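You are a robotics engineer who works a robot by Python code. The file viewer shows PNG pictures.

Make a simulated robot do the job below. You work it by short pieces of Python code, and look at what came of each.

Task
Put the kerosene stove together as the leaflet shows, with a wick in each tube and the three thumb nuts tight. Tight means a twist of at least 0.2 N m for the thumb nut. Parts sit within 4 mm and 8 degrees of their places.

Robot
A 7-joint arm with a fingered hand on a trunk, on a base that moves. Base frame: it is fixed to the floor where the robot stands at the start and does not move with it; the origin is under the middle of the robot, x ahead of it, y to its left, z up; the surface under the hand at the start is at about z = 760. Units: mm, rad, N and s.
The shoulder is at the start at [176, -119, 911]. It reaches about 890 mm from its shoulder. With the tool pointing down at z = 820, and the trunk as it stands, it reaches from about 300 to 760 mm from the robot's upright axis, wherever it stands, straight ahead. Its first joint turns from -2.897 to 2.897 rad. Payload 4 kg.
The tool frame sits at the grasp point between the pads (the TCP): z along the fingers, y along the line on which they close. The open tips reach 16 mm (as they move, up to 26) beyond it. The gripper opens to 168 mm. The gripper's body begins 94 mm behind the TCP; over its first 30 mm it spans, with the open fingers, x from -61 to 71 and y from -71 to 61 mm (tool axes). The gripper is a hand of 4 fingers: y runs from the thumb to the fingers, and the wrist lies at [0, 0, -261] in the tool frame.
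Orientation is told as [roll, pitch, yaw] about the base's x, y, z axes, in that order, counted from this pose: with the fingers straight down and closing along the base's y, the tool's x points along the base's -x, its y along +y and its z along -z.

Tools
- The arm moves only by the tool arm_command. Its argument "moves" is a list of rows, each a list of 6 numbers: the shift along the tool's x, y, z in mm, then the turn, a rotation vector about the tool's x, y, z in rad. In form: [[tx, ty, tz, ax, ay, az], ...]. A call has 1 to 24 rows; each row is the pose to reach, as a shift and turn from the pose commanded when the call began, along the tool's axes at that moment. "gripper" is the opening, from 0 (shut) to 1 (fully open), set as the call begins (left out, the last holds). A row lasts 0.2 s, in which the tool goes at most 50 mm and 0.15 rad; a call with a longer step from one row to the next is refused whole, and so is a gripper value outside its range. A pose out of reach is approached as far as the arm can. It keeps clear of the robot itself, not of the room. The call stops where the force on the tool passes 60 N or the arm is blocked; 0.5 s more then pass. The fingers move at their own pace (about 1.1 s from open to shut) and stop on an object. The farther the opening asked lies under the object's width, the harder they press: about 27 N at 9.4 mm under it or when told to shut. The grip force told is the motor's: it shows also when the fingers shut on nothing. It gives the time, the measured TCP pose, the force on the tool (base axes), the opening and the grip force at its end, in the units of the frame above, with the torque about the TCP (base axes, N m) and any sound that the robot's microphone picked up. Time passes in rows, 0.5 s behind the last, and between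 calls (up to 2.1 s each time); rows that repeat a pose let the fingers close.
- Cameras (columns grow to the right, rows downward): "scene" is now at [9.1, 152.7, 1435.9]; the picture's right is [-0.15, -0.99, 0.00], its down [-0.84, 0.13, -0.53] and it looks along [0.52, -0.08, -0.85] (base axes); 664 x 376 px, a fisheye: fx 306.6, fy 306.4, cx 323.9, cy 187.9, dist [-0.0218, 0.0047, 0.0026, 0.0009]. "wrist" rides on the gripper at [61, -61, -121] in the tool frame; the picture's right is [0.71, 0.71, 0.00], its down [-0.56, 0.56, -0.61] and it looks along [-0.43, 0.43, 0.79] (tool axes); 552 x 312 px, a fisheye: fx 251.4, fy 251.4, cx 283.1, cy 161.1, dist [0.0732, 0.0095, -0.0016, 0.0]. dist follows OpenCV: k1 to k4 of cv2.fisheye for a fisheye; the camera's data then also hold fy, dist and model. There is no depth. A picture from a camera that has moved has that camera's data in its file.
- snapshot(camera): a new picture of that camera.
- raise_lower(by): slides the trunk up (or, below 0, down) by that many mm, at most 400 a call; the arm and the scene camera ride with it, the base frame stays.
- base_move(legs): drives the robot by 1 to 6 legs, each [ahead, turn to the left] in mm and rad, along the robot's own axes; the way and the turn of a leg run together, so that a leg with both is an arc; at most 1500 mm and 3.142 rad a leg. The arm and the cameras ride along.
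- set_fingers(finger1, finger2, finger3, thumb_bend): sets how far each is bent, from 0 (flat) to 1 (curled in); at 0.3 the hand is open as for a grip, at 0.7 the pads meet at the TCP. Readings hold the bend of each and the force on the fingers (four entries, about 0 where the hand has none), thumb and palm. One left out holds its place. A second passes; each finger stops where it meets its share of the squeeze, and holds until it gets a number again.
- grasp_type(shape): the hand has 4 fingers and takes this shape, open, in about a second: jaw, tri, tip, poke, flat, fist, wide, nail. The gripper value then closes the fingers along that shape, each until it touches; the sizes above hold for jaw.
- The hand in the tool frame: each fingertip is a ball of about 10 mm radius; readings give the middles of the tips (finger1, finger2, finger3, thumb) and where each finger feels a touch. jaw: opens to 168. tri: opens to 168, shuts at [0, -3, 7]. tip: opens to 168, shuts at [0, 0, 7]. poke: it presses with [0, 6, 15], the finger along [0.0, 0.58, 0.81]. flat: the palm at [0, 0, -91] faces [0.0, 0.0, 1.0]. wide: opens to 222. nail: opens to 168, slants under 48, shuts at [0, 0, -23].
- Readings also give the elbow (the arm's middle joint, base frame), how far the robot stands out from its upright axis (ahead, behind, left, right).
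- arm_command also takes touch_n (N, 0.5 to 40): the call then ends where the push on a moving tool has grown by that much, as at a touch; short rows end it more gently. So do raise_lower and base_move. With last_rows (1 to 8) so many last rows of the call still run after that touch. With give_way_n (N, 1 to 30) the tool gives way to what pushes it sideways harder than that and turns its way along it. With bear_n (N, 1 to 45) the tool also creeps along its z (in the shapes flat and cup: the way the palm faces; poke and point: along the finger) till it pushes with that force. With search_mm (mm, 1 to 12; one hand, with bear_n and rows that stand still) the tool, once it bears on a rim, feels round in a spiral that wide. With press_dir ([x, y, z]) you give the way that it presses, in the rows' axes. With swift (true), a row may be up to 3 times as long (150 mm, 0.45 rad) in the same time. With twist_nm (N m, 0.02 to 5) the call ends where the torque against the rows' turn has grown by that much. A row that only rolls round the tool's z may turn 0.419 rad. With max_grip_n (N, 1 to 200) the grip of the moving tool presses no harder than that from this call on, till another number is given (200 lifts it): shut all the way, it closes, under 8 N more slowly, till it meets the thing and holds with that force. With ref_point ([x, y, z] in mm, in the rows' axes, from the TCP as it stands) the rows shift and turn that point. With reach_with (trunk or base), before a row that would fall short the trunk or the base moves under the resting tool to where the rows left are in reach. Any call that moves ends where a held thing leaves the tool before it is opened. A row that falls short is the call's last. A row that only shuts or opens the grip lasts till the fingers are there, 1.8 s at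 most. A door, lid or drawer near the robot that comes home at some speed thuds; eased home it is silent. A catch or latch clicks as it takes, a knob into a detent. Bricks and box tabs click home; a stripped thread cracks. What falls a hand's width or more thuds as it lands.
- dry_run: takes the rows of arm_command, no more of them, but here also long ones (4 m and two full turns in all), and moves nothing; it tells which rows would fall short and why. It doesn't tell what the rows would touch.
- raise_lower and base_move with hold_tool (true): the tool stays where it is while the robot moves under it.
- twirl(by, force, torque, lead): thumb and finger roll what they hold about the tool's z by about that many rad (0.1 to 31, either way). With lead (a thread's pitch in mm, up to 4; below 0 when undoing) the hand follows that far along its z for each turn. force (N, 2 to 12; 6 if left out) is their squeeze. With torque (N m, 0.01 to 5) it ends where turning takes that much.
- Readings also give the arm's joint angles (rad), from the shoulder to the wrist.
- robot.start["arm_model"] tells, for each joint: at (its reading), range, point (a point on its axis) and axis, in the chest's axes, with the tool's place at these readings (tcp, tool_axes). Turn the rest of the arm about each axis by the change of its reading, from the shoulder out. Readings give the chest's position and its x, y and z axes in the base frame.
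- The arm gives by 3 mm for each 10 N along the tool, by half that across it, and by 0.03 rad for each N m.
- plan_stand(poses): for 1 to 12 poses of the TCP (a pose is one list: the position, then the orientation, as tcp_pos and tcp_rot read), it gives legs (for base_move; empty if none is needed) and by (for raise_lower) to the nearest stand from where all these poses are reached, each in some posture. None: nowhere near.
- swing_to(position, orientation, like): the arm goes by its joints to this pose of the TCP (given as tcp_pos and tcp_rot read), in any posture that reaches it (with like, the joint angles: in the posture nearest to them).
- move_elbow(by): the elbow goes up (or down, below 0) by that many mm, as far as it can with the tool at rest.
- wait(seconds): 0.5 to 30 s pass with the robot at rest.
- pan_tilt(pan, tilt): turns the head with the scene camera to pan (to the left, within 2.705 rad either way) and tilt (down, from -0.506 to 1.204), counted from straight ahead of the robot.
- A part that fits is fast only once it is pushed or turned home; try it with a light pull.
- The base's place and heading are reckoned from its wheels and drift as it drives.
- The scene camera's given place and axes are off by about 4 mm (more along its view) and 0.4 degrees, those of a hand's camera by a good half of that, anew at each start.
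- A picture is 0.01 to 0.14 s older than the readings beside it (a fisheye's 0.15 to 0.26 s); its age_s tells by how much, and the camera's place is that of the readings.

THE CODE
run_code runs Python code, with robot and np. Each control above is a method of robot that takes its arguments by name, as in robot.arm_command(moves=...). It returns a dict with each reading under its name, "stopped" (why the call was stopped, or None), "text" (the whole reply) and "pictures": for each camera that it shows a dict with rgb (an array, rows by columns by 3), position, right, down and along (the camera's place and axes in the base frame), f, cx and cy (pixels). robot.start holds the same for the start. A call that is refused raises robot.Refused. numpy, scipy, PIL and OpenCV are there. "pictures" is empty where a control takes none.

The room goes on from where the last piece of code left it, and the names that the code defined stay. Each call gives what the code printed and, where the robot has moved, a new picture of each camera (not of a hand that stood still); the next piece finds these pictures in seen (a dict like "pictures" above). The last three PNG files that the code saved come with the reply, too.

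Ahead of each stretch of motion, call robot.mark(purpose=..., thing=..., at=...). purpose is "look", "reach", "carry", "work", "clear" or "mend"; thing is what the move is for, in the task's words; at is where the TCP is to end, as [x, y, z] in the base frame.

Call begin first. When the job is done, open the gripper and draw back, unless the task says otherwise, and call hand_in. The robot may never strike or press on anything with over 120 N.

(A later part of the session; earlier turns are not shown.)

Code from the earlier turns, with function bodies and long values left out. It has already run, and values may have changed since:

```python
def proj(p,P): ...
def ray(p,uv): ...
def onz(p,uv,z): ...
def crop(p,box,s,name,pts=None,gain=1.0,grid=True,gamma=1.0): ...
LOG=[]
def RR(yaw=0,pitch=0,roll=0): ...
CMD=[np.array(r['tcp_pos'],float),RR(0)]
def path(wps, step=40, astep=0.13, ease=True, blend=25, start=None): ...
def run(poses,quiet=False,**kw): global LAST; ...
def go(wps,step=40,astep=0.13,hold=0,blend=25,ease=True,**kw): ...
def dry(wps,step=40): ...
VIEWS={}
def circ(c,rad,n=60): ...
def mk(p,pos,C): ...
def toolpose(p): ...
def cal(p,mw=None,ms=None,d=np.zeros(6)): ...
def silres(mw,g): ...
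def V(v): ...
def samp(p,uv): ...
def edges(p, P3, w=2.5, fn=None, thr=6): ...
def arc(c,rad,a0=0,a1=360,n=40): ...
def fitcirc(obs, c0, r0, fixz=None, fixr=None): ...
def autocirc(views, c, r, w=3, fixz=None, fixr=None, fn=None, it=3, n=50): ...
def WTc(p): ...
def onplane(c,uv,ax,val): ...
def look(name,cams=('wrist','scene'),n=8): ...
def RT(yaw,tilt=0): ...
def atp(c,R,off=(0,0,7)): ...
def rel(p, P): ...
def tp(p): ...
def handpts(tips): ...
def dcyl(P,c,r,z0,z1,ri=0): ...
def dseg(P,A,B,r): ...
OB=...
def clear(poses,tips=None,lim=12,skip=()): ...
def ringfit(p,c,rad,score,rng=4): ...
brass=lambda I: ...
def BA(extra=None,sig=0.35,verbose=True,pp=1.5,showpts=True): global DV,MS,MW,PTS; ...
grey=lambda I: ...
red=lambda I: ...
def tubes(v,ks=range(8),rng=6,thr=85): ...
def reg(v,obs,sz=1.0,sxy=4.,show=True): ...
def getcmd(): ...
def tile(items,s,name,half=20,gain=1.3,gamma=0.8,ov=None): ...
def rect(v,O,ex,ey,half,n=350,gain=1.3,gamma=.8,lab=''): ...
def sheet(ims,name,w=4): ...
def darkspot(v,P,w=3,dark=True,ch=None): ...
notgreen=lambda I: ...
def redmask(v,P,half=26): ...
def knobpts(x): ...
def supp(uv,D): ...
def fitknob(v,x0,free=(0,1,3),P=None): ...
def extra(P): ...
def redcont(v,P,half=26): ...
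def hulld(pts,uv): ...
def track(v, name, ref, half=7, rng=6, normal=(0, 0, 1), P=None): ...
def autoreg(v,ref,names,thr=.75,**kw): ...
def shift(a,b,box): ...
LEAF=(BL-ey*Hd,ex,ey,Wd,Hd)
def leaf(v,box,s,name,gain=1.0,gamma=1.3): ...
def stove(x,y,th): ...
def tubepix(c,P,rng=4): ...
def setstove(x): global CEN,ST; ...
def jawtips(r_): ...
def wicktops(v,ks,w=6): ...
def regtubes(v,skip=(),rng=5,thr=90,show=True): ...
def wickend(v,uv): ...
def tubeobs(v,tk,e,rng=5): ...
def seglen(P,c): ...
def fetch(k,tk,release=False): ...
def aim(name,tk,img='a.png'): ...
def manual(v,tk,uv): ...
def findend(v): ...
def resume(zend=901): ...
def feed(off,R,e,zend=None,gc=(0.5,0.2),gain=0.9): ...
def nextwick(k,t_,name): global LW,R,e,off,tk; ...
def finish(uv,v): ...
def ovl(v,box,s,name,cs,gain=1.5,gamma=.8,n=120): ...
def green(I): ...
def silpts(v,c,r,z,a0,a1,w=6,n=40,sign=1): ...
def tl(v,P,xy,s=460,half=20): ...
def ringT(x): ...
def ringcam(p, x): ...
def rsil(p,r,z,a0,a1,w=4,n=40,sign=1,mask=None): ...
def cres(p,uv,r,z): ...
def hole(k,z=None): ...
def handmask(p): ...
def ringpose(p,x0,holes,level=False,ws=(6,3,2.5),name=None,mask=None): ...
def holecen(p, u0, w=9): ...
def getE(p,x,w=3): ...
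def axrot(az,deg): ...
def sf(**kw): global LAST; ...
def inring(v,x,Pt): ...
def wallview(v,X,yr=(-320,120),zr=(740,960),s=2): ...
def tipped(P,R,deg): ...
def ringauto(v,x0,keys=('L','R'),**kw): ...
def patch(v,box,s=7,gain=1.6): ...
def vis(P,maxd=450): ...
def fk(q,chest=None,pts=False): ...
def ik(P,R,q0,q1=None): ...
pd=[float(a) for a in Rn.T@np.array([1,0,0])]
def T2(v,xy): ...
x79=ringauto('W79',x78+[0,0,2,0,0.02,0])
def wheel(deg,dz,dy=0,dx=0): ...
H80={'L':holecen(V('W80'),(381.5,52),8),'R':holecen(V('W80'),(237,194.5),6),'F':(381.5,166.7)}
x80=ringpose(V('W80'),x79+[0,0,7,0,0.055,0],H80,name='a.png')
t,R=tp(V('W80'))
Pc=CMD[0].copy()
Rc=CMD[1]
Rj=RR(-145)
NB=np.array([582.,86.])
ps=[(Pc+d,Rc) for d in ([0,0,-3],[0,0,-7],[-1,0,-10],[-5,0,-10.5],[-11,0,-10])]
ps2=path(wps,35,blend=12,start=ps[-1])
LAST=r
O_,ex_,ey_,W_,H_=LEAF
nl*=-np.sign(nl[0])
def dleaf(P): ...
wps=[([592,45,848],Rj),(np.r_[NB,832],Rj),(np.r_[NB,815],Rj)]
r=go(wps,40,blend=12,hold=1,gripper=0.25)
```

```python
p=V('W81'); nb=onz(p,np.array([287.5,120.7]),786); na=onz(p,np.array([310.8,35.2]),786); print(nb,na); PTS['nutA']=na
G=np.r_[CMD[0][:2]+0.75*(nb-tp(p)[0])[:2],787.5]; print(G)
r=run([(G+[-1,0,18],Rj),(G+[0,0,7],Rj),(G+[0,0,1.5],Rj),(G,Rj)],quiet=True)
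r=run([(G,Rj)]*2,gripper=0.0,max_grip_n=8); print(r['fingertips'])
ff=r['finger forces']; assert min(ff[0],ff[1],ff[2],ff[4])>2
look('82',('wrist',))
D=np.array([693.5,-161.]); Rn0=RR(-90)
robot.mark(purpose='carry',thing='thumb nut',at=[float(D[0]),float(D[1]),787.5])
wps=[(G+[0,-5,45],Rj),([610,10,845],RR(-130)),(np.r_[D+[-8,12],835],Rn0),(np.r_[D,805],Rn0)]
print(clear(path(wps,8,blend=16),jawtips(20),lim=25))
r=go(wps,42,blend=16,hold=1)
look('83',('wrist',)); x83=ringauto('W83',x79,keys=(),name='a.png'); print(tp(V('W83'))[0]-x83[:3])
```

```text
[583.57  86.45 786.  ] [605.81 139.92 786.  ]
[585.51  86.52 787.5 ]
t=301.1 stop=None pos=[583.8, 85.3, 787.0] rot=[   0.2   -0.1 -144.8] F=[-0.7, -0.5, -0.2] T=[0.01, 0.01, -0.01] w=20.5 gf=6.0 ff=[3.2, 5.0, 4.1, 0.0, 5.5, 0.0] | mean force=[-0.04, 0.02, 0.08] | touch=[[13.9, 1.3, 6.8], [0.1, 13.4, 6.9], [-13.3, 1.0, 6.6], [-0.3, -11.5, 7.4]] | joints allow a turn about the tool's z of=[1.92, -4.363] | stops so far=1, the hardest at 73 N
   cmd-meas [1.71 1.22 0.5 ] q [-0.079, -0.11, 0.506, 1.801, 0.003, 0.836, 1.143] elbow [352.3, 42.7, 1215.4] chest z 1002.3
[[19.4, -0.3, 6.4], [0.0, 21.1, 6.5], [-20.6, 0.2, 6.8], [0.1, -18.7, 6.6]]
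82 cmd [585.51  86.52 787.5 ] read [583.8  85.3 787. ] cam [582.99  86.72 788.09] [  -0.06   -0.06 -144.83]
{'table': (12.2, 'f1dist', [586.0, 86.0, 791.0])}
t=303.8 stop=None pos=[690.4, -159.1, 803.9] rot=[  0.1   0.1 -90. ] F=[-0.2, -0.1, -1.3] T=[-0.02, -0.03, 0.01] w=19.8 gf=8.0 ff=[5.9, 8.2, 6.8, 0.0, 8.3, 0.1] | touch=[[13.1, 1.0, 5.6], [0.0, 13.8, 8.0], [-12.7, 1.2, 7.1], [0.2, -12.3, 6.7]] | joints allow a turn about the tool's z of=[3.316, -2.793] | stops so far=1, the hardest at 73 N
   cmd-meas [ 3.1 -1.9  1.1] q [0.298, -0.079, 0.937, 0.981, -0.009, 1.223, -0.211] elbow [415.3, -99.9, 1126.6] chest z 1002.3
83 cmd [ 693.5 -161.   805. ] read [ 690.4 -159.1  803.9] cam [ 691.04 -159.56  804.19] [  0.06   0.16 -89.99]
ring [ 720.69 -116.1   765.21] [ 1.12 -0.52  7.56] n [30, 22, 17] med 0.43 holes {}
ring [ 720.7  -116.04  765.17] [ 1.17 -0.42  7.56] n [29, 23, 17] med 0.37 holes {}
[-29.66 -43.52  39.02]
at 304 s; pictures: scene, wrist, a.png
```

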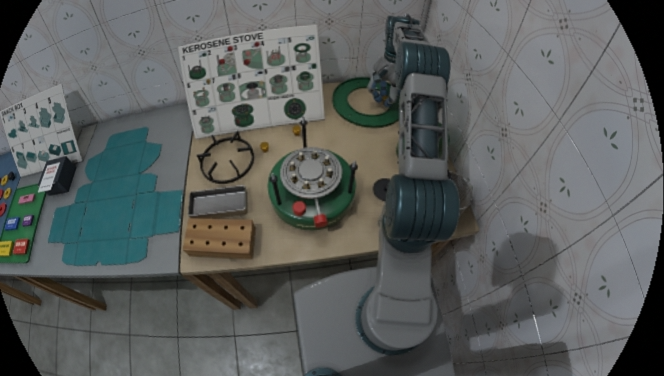

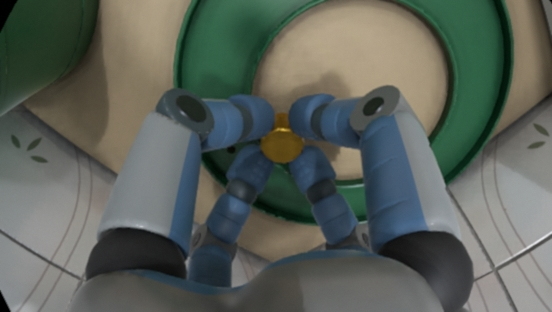

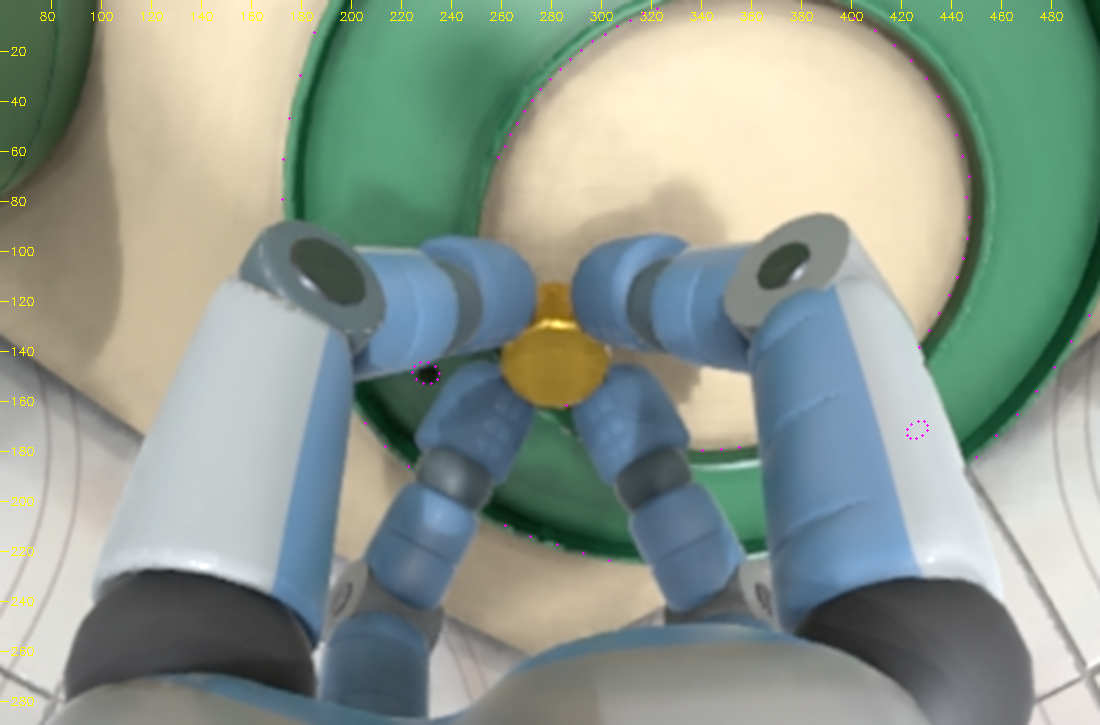

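```python
D=CMD[0][:2]+[0,-2]
r=run([(np.r_[D,797],Rn0)],quiet=True)
r=run([(np.r_[D,z],Rn0) for z in np.arange(794,783,-2)],touch_n=3); print(r['fingertips'])
CMD[1]=Rn0; CMD[0]=getcmd(); print(CMD[0]); Pd=CMD[0].copy()
assert r['stopped'] and Pd[2]<791
robot.mark(purpose='clear',thing='thumb nut',at=[634.,-128.,815.])
Rn=axrot(180,0.7)@RR(-90)
r=run([(Pd,Rn0)]*2+path([(Pd+[0,0,32],Rn0),([640,-128,820],Rn)],30,blend=12),gripper=0.22,max_grip_n=200)
r=robot.grasp_type(shape='tip'); LAST=r; LOG.append(r['text']); print(r['fingertips'])
look('84',('wrist',)); x84=ringauto('W84',x79,keys=('R',),name='a.png')
```

```text
t=306.3 stop=stopped in row 6: the force on the tool changed by as much as was asked; the commanded pose now lies on the row's line, as far along as the tool got pos=[691.8, -162.3, 788.9] rot=[  0.1   0.1 -90.1] F=[-0.1, 0.0, 1.6] T=[-0.02, -0.03, 0.0] w=20.4 gf=7.0 ff=[5.5, 7.7, 6.9, 0.1, 7.1, 0.0] | touch=[[14.0, 1.7, 6.7], [-0.1, 14.2, 7.7], [-12.3, 0.6, 7.3], [0.0, -12.2, 6.3]] | joints allow a turn about the tool's z of=[3.316, -2.793] | stops so far=1, the hardest at 73 N | stopped in row 6=the force on the tool changed by as much as was asked; the commanded pose now lies on the row's line, as far along as the tool got
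   cmd-meas [0. 0. 0.] q [0.3, -0.075, 0.97, 0.979, -0.007, 1.19, -0.218] elbow [421.0, -103.3, 1119.3] chest z 1002.3
[[19.4, -0.3, 6.4], [0.0, 21.1, 6.5], [-20.1, -0.1, 6.9], [0.1, -18.7, 6.6]]
[ 693.   -163.85  787.85]
t=308.9 stop=None pos=[641.6, -126.3, 819.5] rot=[  0.7  -0.1 -90. ] F=[0.5, -0.2, -0.2] T=[-0.03, 0.01, 0.0] w=37.2 gf=0.0 ff=[0.0, 0.0, 0.0, 0.0, 0.0, 0.0] | joints allow a turn about the tool's z of=[3.316, -2.967] | stops so far=1, the hardest at 73 N
   cmd-meas [-1.6 -1.7  0.5] q [0.297, -0.124, 0.656, 1.422, -0.002, 1.052, -0.171] elbow [375.5, -81.6, 1191.6] chest z 1002.3
[[114.0, 0.1, -3.9], [0.4, 92.0, 7.7], [-114.5, 0.6, -5.8], [0.1, -91.8, 7.0]]
84 cmd [ 640. -128.  820.] read [ 641.4 -126.8  819.5] cam [ 641.57 -127.19  820.24] [  0.62  -0.07 -90.03]
ring [ 720.53 -114.13  765.1 ] [ 0.1  -0.51  7.56] n [28, 17, 20, 25] med 0.24 holes {}
ring [ 720.41 -114.2   765.22] [ 0.12 -0.41  7.95] n [26, 17, 20, 25] med 0.11 holes {'R': [-0.06, 0.04]}
at 310 s; pictures: scene, wrist, a.png
```

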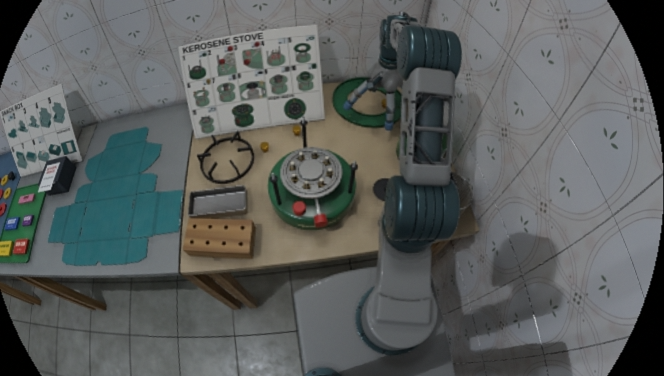

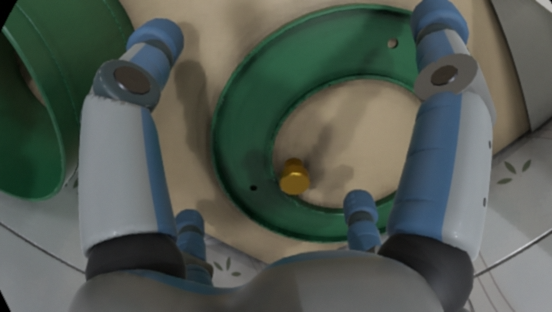

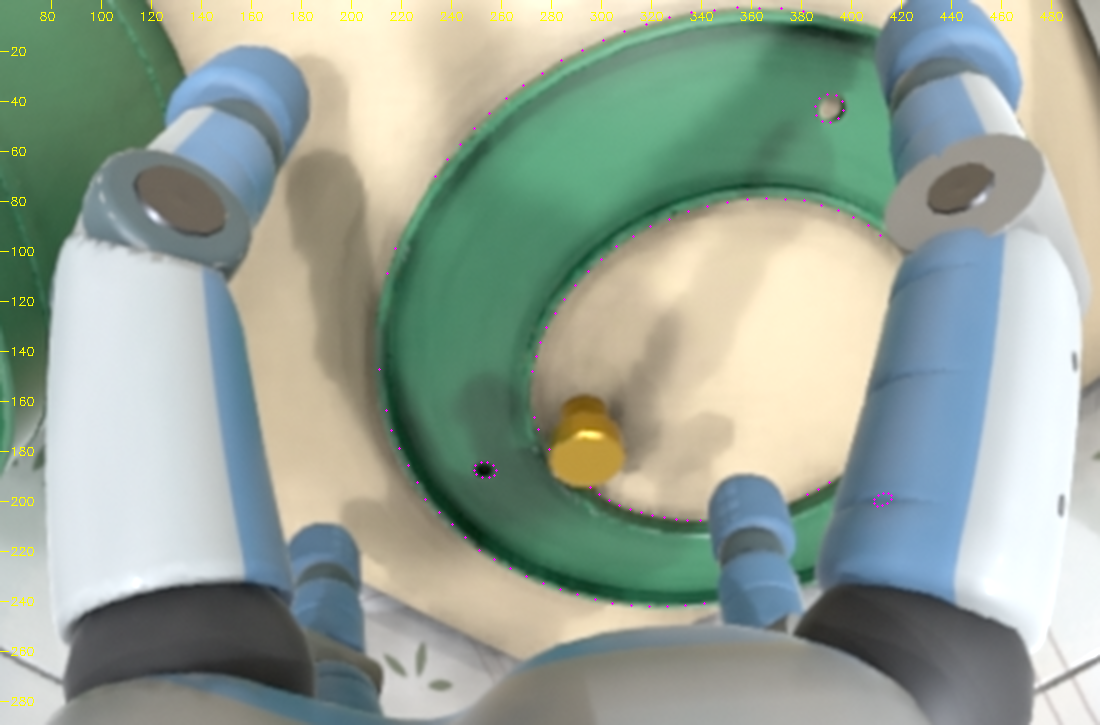

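```python
NUT=onz(V('W84'),np.array([294.5,183.3]),786+3); print(NUT,NUT[:2]-x84[:2],onz(V('W84'),np.array([294.5,183.3]),786))
t,_=tp(V('W84')); bias=CMD[0][:2]-t[:2]; print(bias)
a0=np.radians(188); con=x84[:2]+123.8*np.array([np.cos(a0),np.sin(a0)]); B=con+[39.5-10.5,0]+0.3*bias; print(con,B)
robot.mark(purpose='reach',thing='top ring',at=[float(B[0]),float(B[1]),778.])
r=run([(np.r_[B+(CMD[0][:2]-B)*f_,z],Rn) for f_,z in ((.8,819),(.5,816),(.2,810),(0,801),(0,792),(0,787))],gripper=0.36); print(r['fingertips'])
r=run([(np.r_[B,z],Rn) for z in np.arange(784,772,-2)],touch_n=3); print(r['fingertips'])
CMD[1]=Rn; CMD[0]=getcmd(); print(CMD[0]); P0=CMD[0]+[0,0,-1.0]
assert r['stopped'] and P0[2]<779.5
robot.mark(purpose='work',thing='top ring',at=[float(P0[0]+8),float(P0[1]),float(P0[2]+63)])
r=run([(P0+[4,0.2,0],Rn),(P0+[8,0.4,0],Rn)]+[(P0+[10,0.5,0],Rn)]*4,bear_n=10,press_dir=pd); print(r['fingertips'])
CMD[1]=Rn; CMD[0]=getcmd(); print(CMD[0]); P1=CMD[0].copy()
THt=np.array(LAST['fingertips'][3]); THW=P1+Rn@THt
ps=[wheel(d,dz,0,dx) for d,dz,dx in ((2,0.3,0),(6,0.8,0.3),(11,1.5,.6),(16,3,1),(19,6,1.4),(20.5,11,1.8),(21,18,2.3),(21,26,3),(21,34,4),(21,41,5.2),(21,46,6),(21,48,6.4))]
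print(dry(ps).split('\n')[0][:200], clear(ps,lim=25,skip=('table',)))
if -r['force'][0]>6:
    r=run(ps); print(r['fingertips'])
look('85'); crop(VIEWS['W85'],(60,0,500,290),2.5,'b.png',gain=1.6,gamma=.8)
```

```text
[ 691.31 -160.95  789.  ] [-29.1  -46.76] [ 693.49 -162.82  786.  ]
[-1.57 -0.81]
[ 597.82 -131.42] [ 626.34 -131.67]
t=311.5 stop=None pos=[627.6, -130.8, 786.4] rot=[  0.6   0.  -90. ] F=[0.1, 0.7, 0.8] T=[0.02, 0.01, 0.01] w=62.9 gf=6.3 ff=[0.0, 0.1, 0.0, 0.0, 0.1, 0.0] | joints allow a turn about the tool's z of=[3.316, -2.967] | stops so far=1, the hardest at 73 N
   cmd-meas [-1.26 -0.87  0.6 ] q [0.311, -0.129, 0.665, 1.536, -0.002, 0.93, -0.178] elbow [375.3, -83.7, 1187.5] chest z 1002.3
[[124.8, 0.1, -13.4], [0.0, 40.9, 7.1], [-124.4, 0.6, -11.8], [0.2, -40.9, 7.3]]
t=313.3 stop=stopped in row 6: the force on the tool changed by as much as was asked; the commanded pose now lies on the row's line, as far along as the tool got pos=[626.7, -129.5, 777.7] rot=[  0.5   0.  -90. ] F=[0.7, -0.6, 0.1] T=[-0.03, 0.02, 0.0] w=60.9 gf=0.0 ff=[0.1, 0.0, 0.0, 0.0, 0.7, 0.0] | touch=[None, None, None, [0.2, -41.9, 18.0]] | joints allow a turn about the tool's z of=[3.316, -2.967] | stops so far=1, the hardest at 73 N | stopped in row 6=the force on the tool changed by as much as was asked; the commanded pose now lies on the row's line, as far along as the tool got
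   cmd-meas [0. 0. 0.] q [0.311, -0.127, 0.681, 1.543, -0.002, 0.909, -0.18] elbow [379.5, -87.8, 1183.9] chest z 1002.3
[[124.8, 0.1, -13.4], [-0.7, 39.6, 7.1], [-124.3, -0.4, -12.6], [-0.1, -39.9, 7.4]]
[ 626.94 -130.93  777.88]
t=315.1 stop=None pos=[639.1, -129.9, 778.2] rot=[ -0.1   0.1 -90.2] F=[-11.1, 2.3, 5.0] T=[-0.02, 0.22, -0.07] w=63.0 gf=0.1 ff=[0.0, 0.0, 0.1, 0.0, 12.6, 0.0] | mean force=[-7.89, 0.91, 3.63] | touch=[None, None, None, [-1.0, -41.3, 9.3]] | joints allow a turn about the tool's z of=[3.316, -2.967] | stops so far=1, the hardest at 73 N
   cmd-meas [0. 0. 0.] q [0.298, -0.119, 0.74, 1.44, 0.0, 0.965, -0.176] elbow [389.3, -83.9, 1171.3] chest z 1003.5
[[124.8, 0.1, -13.4], [-0.7, 39.6, 7.1], [-124.3, -0.4, -12.6], [-0.2, -43.1, 7.2]]
[ 644.74 -129.9   776.84]
every row is in reach {}
t=318.0 stop=None pos=[636.0, -129.1, 839.2] rot=[ 20.3   0.  -90.2] F=[-16.8, 0.3, 1.7] T=[0.01, 0.46, 0.0] w=60.7 gf=0.0 ff=[0.0, 0.0, 0.0, 0.1, 16.0, 0.0] | touch=[None, None, None, [2.5, -40.2, 14.6]] | joints allow a turn about the tool's z of=[3.316, -2.967] | stops so far=1, the hardest at 73 N
   cmd-meas [ 9.51 -0.8   0.54] q [0.36, -0.145, 0.349, 1.911, -0.084, 0.534, -0.155] elbow [304.6, -83.1, 1236.4] chest z 1003.5
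[[123.5, 0.3, -12.2], [0.7, 39.5, 6.9], [-124.3, -0.4, -12.6], [0.4, -40.3, 6.9]]
85 cmd [ 645.51 -129.9   839.74] read [ 636.  -129.1  839.2] cam [ 634.11 -130.71  839.55] [ 20.24   0.02 -90.26]
at 318 s; pictures: scene, wrist, b.png
```

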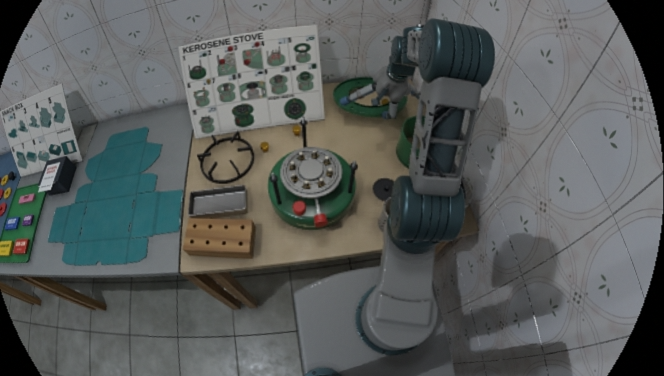

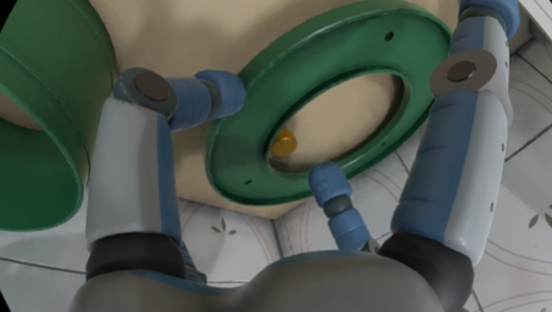

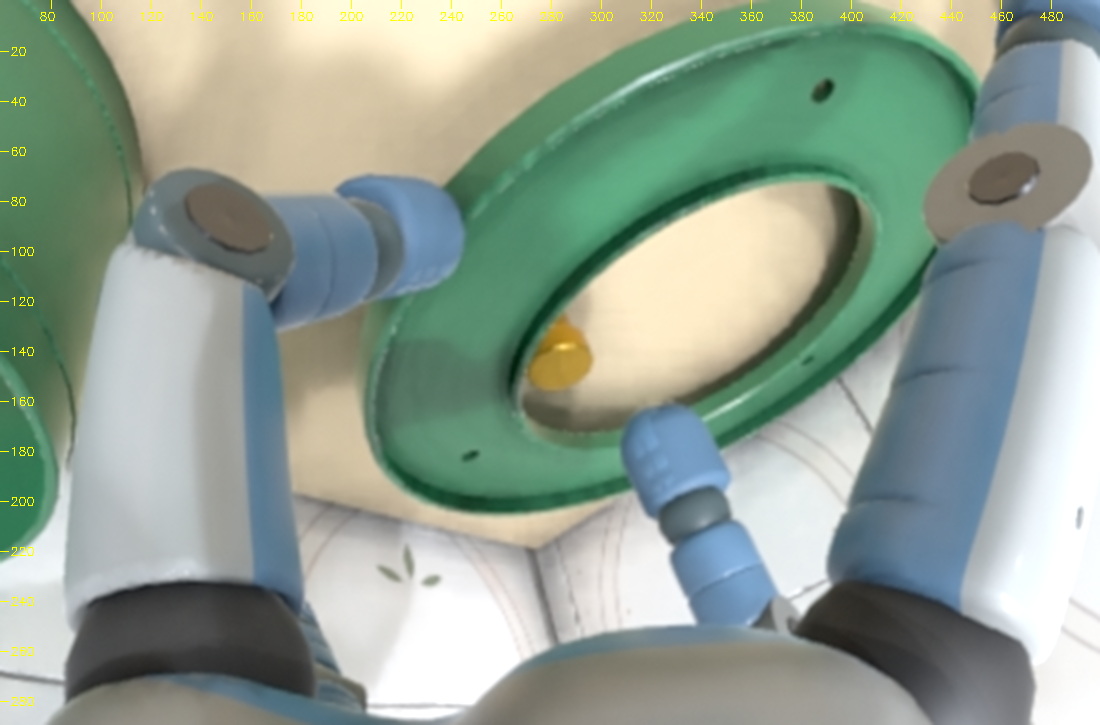

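```python
H85={'L':holecen(V('W85'),(388.5,35.5),8),'R':(247.7,181.5),'F':(383,143.3)}
x85=ringpose(V('W85'),x84+[2,0,22,0,0.19,0],H85,name='a.png'); print(inring('W85',x85,LAST['fingertips']),inring('W85',x85,[t_ for t_ in LAST['touch'] if t_]))
crop(VIEWS['W85'],(180,40,300,140),9,'b.png',gain=1.8,gamma=.8)
tr,Rr=ringT(x85); print((np.array([692.5,-162,786])-tr)@Rr, tr+Rr@[124,0,0], tr+Rr@[-124,0,0])
```

```text
ring [ 718.12 -117.04  788.6 ] [-0.72 10.84  9.27] n [44, 9, 21] med 0.27 holes {'L': [-0.07, 0.44], 'R': [-0.01, 0.4], 'F': [-0.09, 0.65]}
[[146.5 122.6  46.4]
 [ 56.4 184.9  48.6]
 [170.5 225.1  43. ]
 [123.8 176.9   7.4]] [[119.5 176.1   0.9]]
[-31.53 -40.34  -7.93] [838.3  -97.21 765.33] [ 597.95 -136.86  811.86]
at 318 s; pictures: a.png, b.png
```

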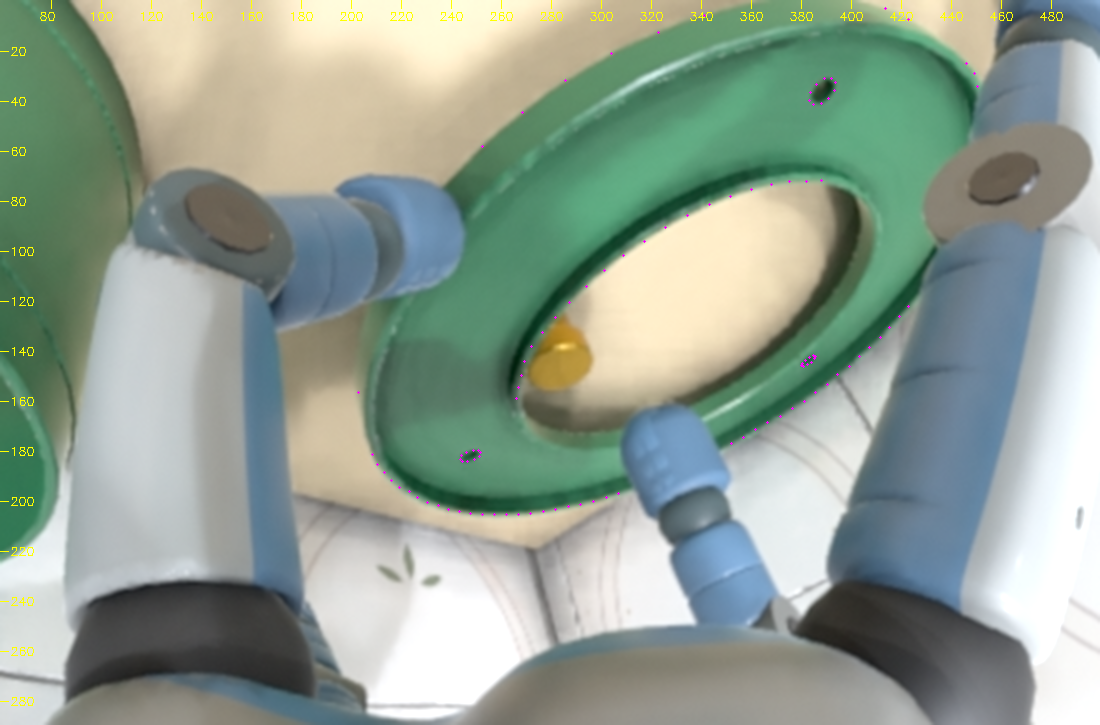

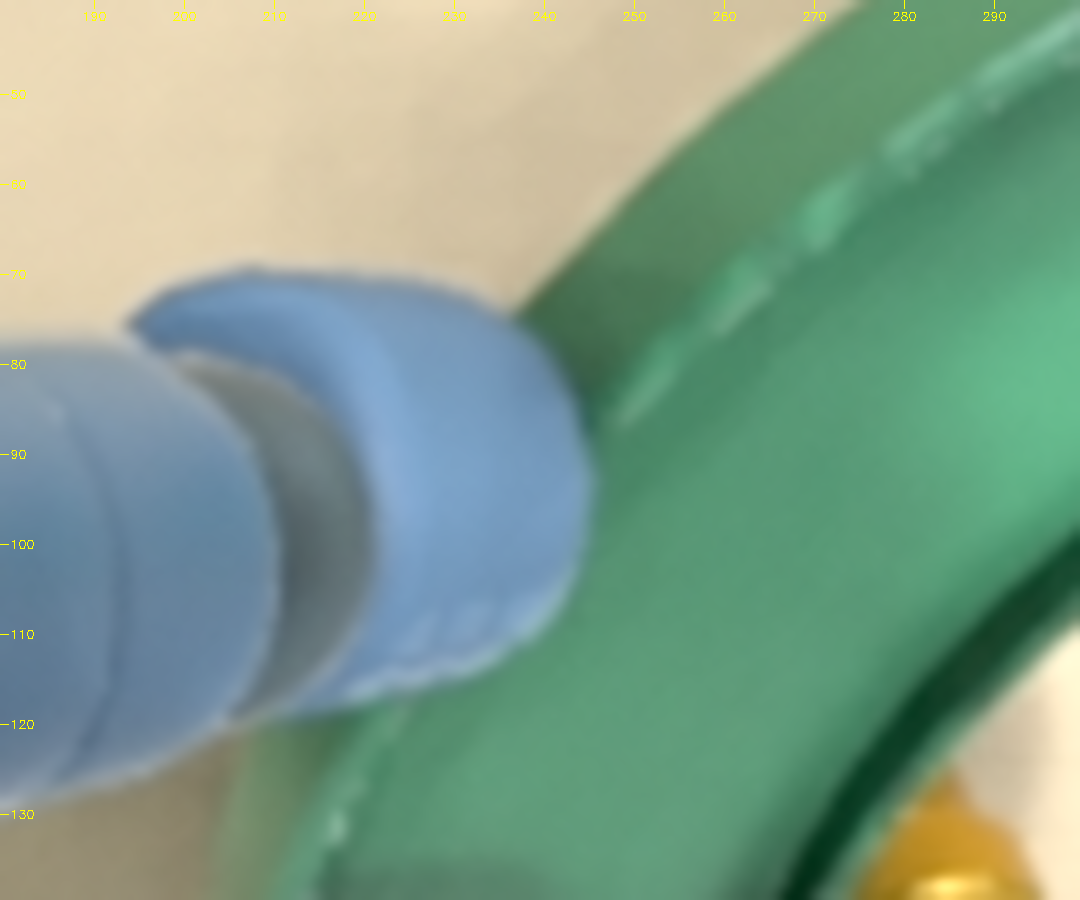

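```python
ps=[wheel(d,dz,dy,dx) for d,dz,dy,dx in ((20.5,51,0,6),(19.5,56,1,5.8),(18.5,60,4,6.0),(18,62,11,6.0),(18,62,21,5.8),(18,62,32,5.7),(18,62,43,5.9),(18,62,53,6.3),(18,62,61,6.8),(18,62,65,7.1))]
print(clear(ps,lim=25,skip=('table',)))
robot.mark(purpose='work',thing='top ring',at=[float(a) for a in ps[-1][0]])
r=run(ps); print(r['fingertips'])
look('86'); crop(VIEWS['W86'],(60,0,500,290),2.5,'b.png',gain=1.6,gamma=.8)
```

```text
{}
t=320.6 stop=None pos=[639.3, -63.5, 850.4] rot=[ 17.1   0.1 -90.4] F=[-16.4, 2.8, 2.7] T=[0.0, 0.55, -0.18] w=61.1 gf=0.0 ff=[0.0, 0.1, 0.1, 0.0, 16.1, 0.0] | touch=[None, None, None, [-5.2, -40.8, 15.4]] | joints allow a turn about the tool's z of=[3.142, -2.967] | stops so far=1, the hardest at 73 N
   cmd-meas [ 8.04 -1.4   1.35] q [0.246, -0.178, 0.337, 1.862, -0.024, 0.646, -0.044] elbow [313.8, -47.5, 1237.3] chest z 1003.5
[[123.5, 0.3, -12.2], [0.7, 39.5, 6.9], [-124.3, -0.4, -12.6], [0.6, -39.9, 6.0]]
86 cmd [647.34 -64.9  851.75] read [639.3 -63.5 850.4] cam [639.48 -64.74 850.43] [ 17.1    0.05 -90.38]
at 321 s; pictures: scene, wrist, b.png
```

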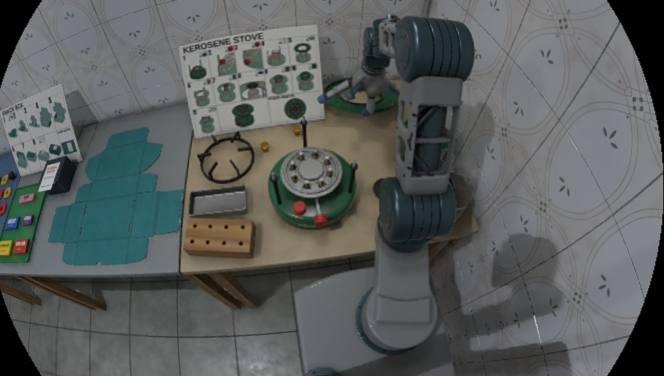

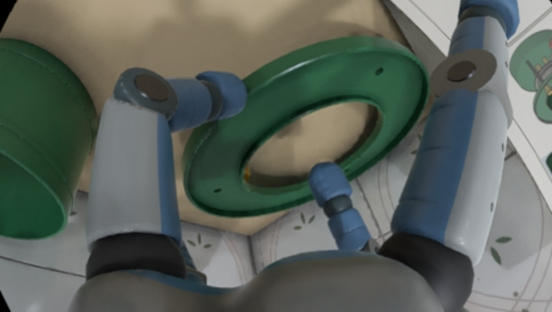

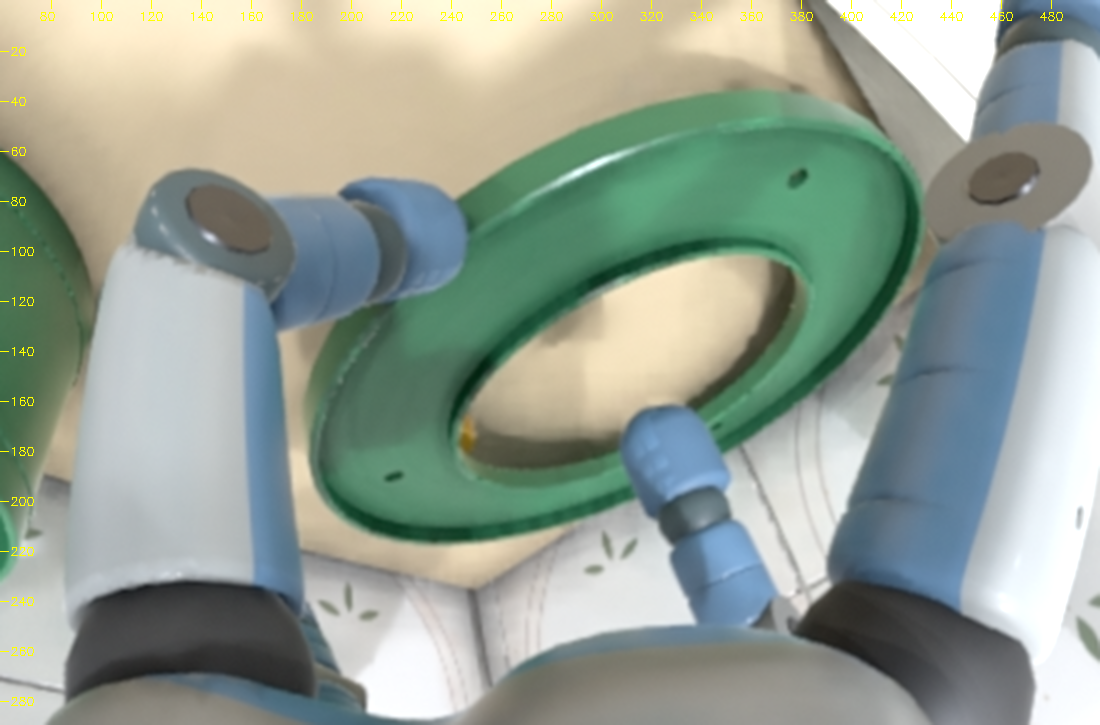

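```python
H86={'L':(378.5,70.5),'R':(217,190),'F':(346,170)}
x86=ringpose(V('W86'),x85+[3,33,7,0.05,0.05,-0.26],H86,name='a.png'); print(inring('W86',x86,LAST['fingertips']),inring('W86',x86,[t_ for t_ in LAST['touch'] if t_]))
tr,Rr=ringT(x86); q=(np.array([692.5,-162,786])-tr)@Rr; print(q,np.hypot(*q[:2]), tr+Rr@[124,0,0], tr+Rr@[-124,0,0])
p=V('W86'); crop(VIEWS['W86'],(215,140,295,210),12,'b.png',gain=1.8,gamma=.8,pts=np.vstack([proj(p,circ([692.5,-162,786],12.3,24)),proj(p,circ([692.5,-162,761],9,24))]))
print(onz(V('W85'),np.array([283.5,146]),786))
```

```text
ring [721.46 -83.81 794.99] [ 0.06 14.17 -6.21] n [61, 12, 22] med 0.24 holes {'L': [-0.09, 0.7], 'R': [0.17, -0.02], 'F': [-0.04, 0.48]}
[[173.3 130.8  44.4]
 [ 59.  166.9  48.3]
 [145.6 232.4  44.1]
 [125.6 177.1   7.8]] [[120.8 179.5  -0.7]]
[-17.27 -80.54 -15.72] 82.37332241365795 [840.98 -97.22 764.8 ] [601.94 -70.41 825.18]
[ 691.26 -163.14  786.  ]
at 321 s; pictures: a.png, b.png
```

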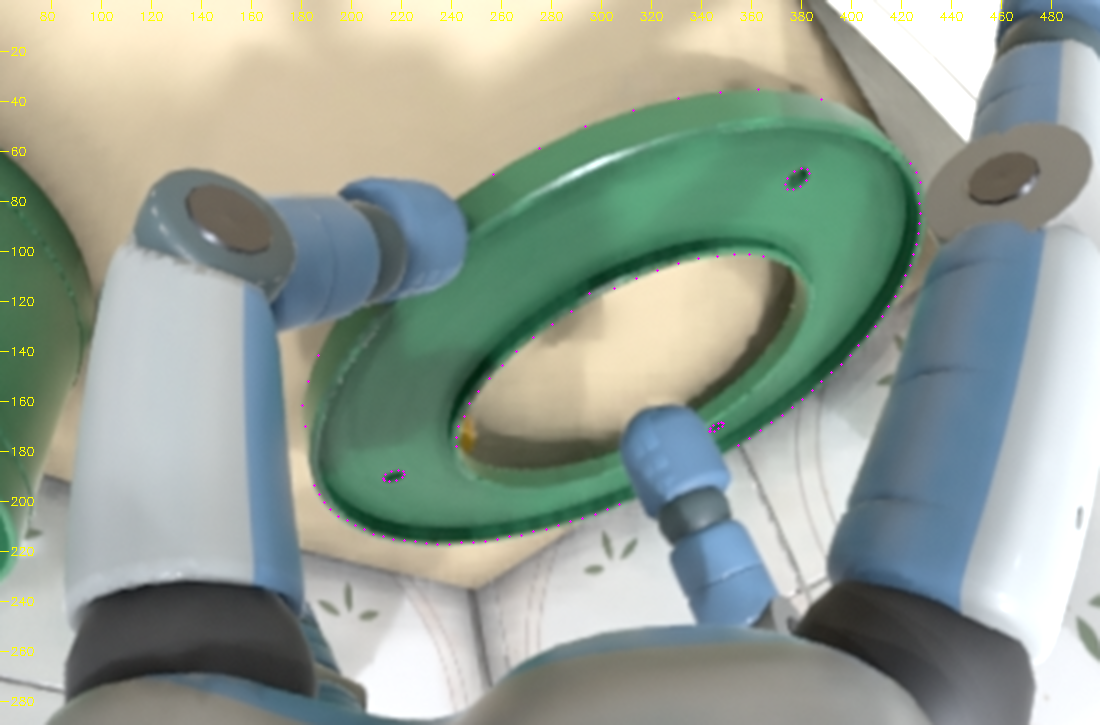

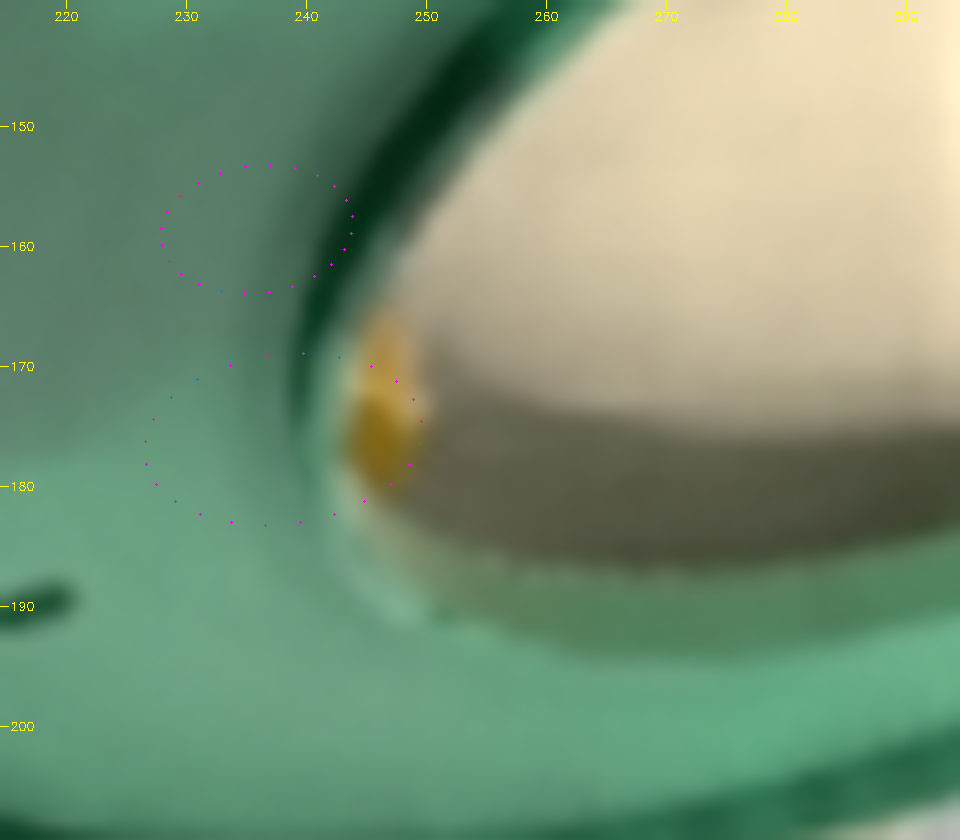

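```python
ps=[wheel(d,dz,dy,dx) for d,dz,dy,dx in ((18,61,68,6.6),(18.5,57,72,5),(19.3,51,73,3),(20,45,73,1),(20.7,40,73,-1),(21,35,73,-3),(21,31,73,-5),(21,27,73,-7),(21,24,73,-9),(21,22,73,-12),(21,21,73,-16),(21,21,73,-21))]
robot.mark(purpose='work',thing='top ring',at=[float(a) for a in ps[-1][0]])
r=run(ps); print(r['fingertips'])
look('87'); crop(VIEWS['W87'],(60,0,500,290),2.5,'b.png',gain=1.6,gamma=.8)
```

```text
t=323.4 stop=None pos=[618.6, -57.3, 813.5] rot=[ 21.5   0.1 -90.1] F=[-0.8, 0.5, -0.2] T=[0.0, -0.01, -0.02] w=60.3 gf=0.0 ff=[0.0, 0.0, 0.0, 0.0, 0.1, 0.0] | joints allow a turn about the tool's z of=[3.142, -3.142] | stops so far=1, the hardest at 73 N
   cmd-meas [-0.49  0.4  -0.76] q [0.255, -0.201, 0.297, 2.107, -0.023, 0.361, -0.04] elbow [300.5, -47.8, 1245.5] chest z 1002.9
[[123.5, 0.3, -12.2], [0.7, 39.5, 6.9], [-124.3, -0.4, -12.6], [0.6, -39.9, 6.0]]
87 cmd [618.11 -56.9  812.74] read [618.6 -57.3 813.5] cam [617.51 -57.98 813.5 ] [ 21.63   0.1  -90.08]
at 324 s; pictures: scene, wrist, b.png
```

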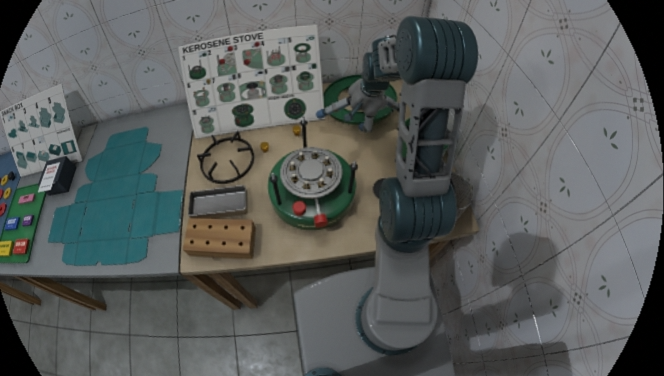

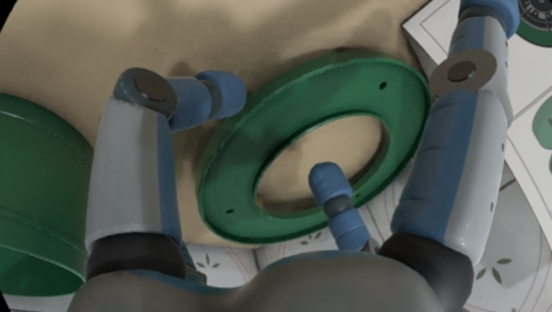

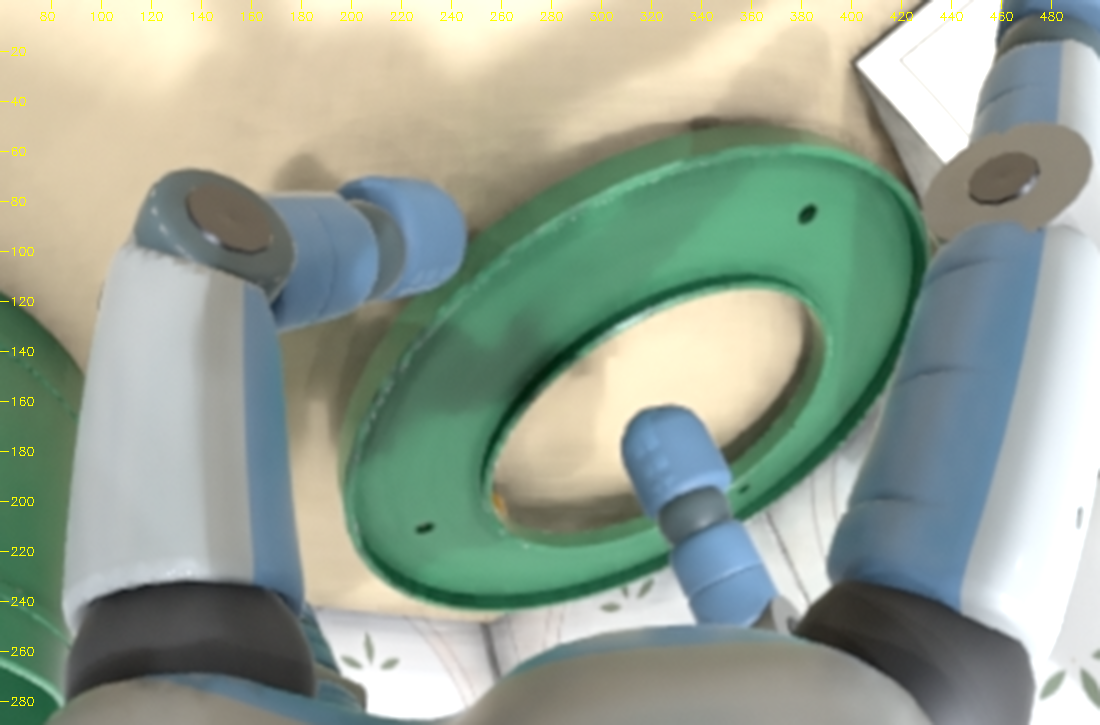

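```python
p=V('W87')
H={}
for k,u in {'L':(382.5,85),'R':(229,210.5),'F':(357,195)}.items():
    H[k]=holecen(p,u,6)
print(H)
x87=ringpose(p,[720,-80,779,-0.12,0.045,-0.14],H,name='r87.png')
print(x87[:3],np.degrees(x87[3:]))
crop(p,(0,0,552,312),2,'w87.png',gamma=0.8)
crop(V('S87'),(230,20,520,200),4,'s87.png',gamma=0.8)
```

```text
{'L': array([382.6 ,  85.13]), 'R': array([229.38, 210.69]), 'F': array([nan, nan])}
Traceback (most recent call last):
  File "code161", line 6, in <module>
    x87=ringpose(p,[720,-80,779,-0.12,0.045,-0.14],H,name='r87.png')
ValueError: Residuals are not finite in the initial point.
at 324 s; pictures: none, as the robot has not moved
```

```python
H['F']=np.array([357,195.])
x87=ringpose(p,[720,-80,779,-0.12,0.045,-0.14],H,name='r87.png')
print(x87[:3],np.degrees(x87[3:]))
crop(p,(0,0,552,312),2,'w87.png',gamma=0.8)
crop(V('S87'),(230,20,520,200),4,'s87.png',gamma=0.8)
```

```text
ring [718.9  -80.77 781.19] [-7.15  2.02 -7.24] n [49, 1, 11, 23] med 0.13 holes {'L': [-0.07, 0.13], 'R': [0.17, -0.01], 'F': [0.02, 0.27]}
[718.9  -80.77 781.19] [-7.15  2.02 -7.24]
at 324 s; pictures: r87.png, w87.png, s87.png
```

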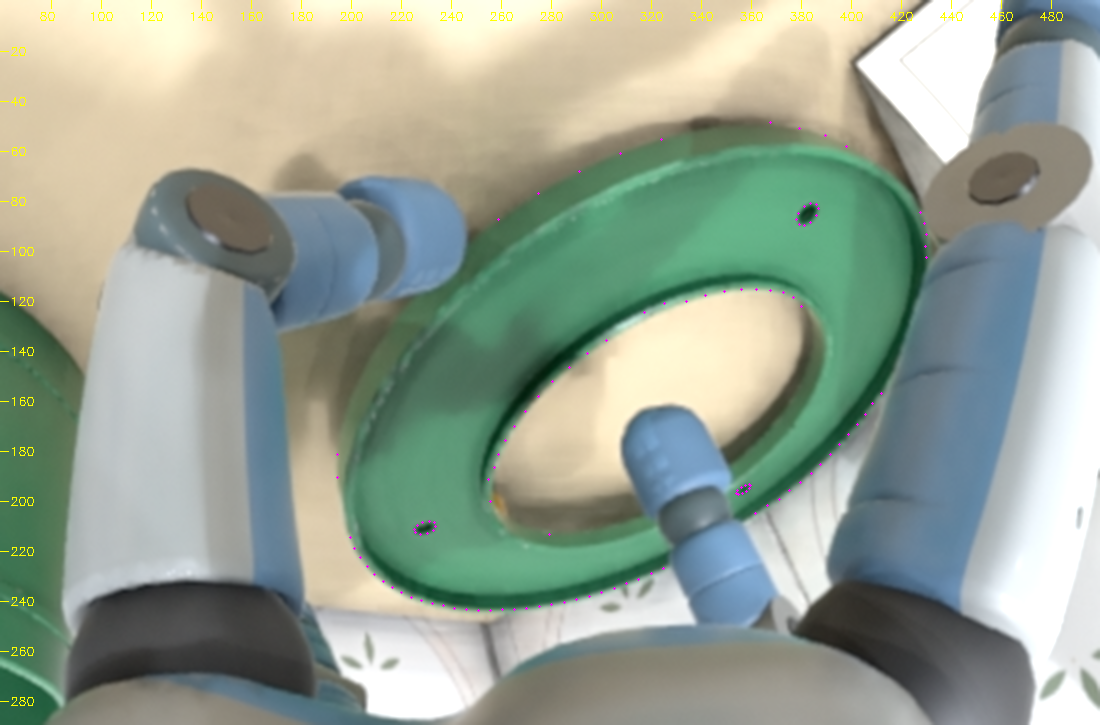

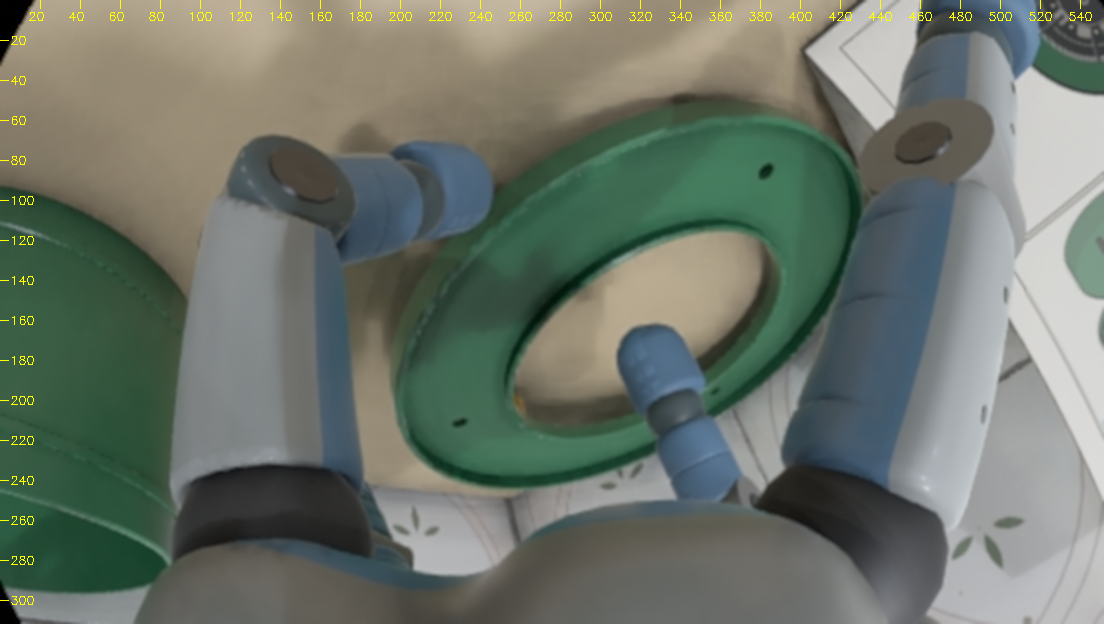

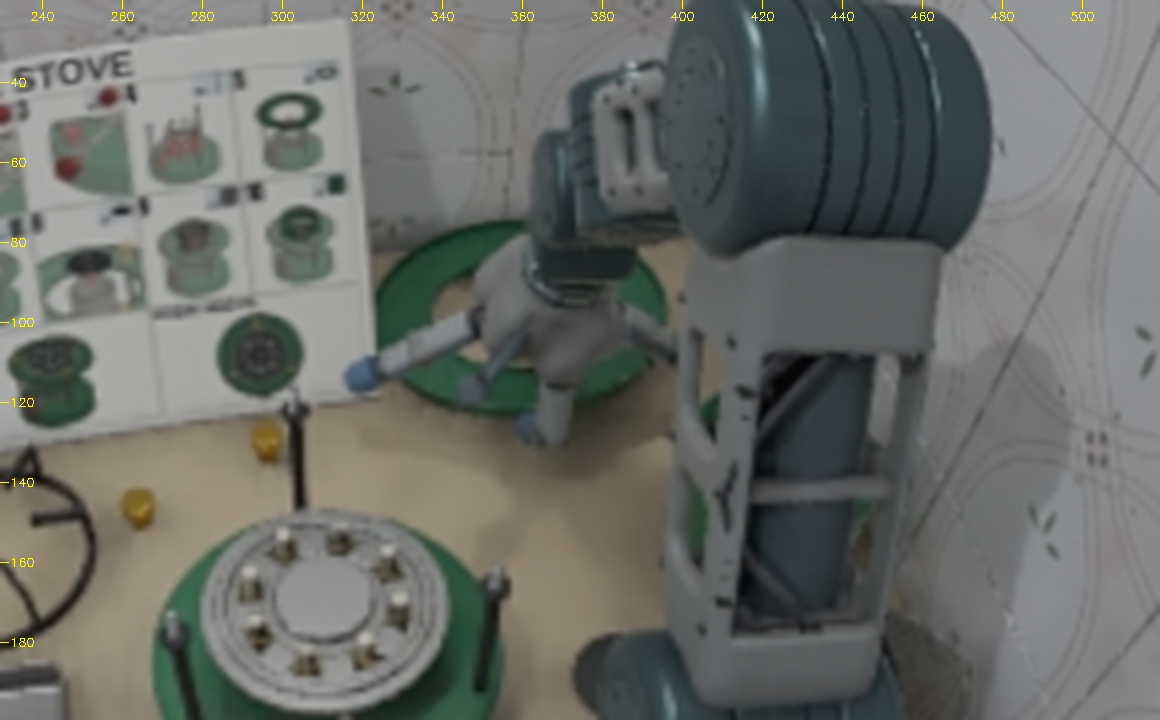

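```python
p=V('W87'); t,R=tp(p)
def onplane_tool(p,uv,xt=0.0):
    t,R=tp(p); o=R.T@(p['position']-t); d=R.T@ray(p,np.array(uv,float)).reshape(3)
    s=(xt-o[0])/d[0]; return o+s*d
for nm,uv in dict(knee=(150,92),mid=(185,100),dip=(205,99),dist=(222,94),tipend=(245,93),f2tip=(326,175),f2dip=(345,207),f2mid=(352,230)).items():
    print(nm,onplane_tool(p,uv).round(1))
print(p['tips'])
pts=proj(p,t+np.array(p['tips'])@R.T)
crop(p,(90,40,270,170),6,'a.png',pts=pts,gamma=0.7)
crop(p,(280,140,400,270),6,'b.png',pts=pts,gamma=0.7)
```

```text
knee [  0.  -71.1 -34.3]
mid [  0.  -58.2 -23.1]
dip [  0.  -50.9 -11.2]
dist [  0.  -44.5   5. ]
tipend [  0.  -31.7  27.4]
f2tip [ 0.  44.8 11.1]
f2dip [ 0.  61.7 -8.4]
f2mid [  0.   63.9 -26.8]
[[ 123.5    0.3  -12.2]
 [   0.7   39.5    6.9]
 [-124.3   -0.4  -12.6]
 [   0.6  -39.9    6. ]]
at 324 s; pictures: a.png, b.png
```

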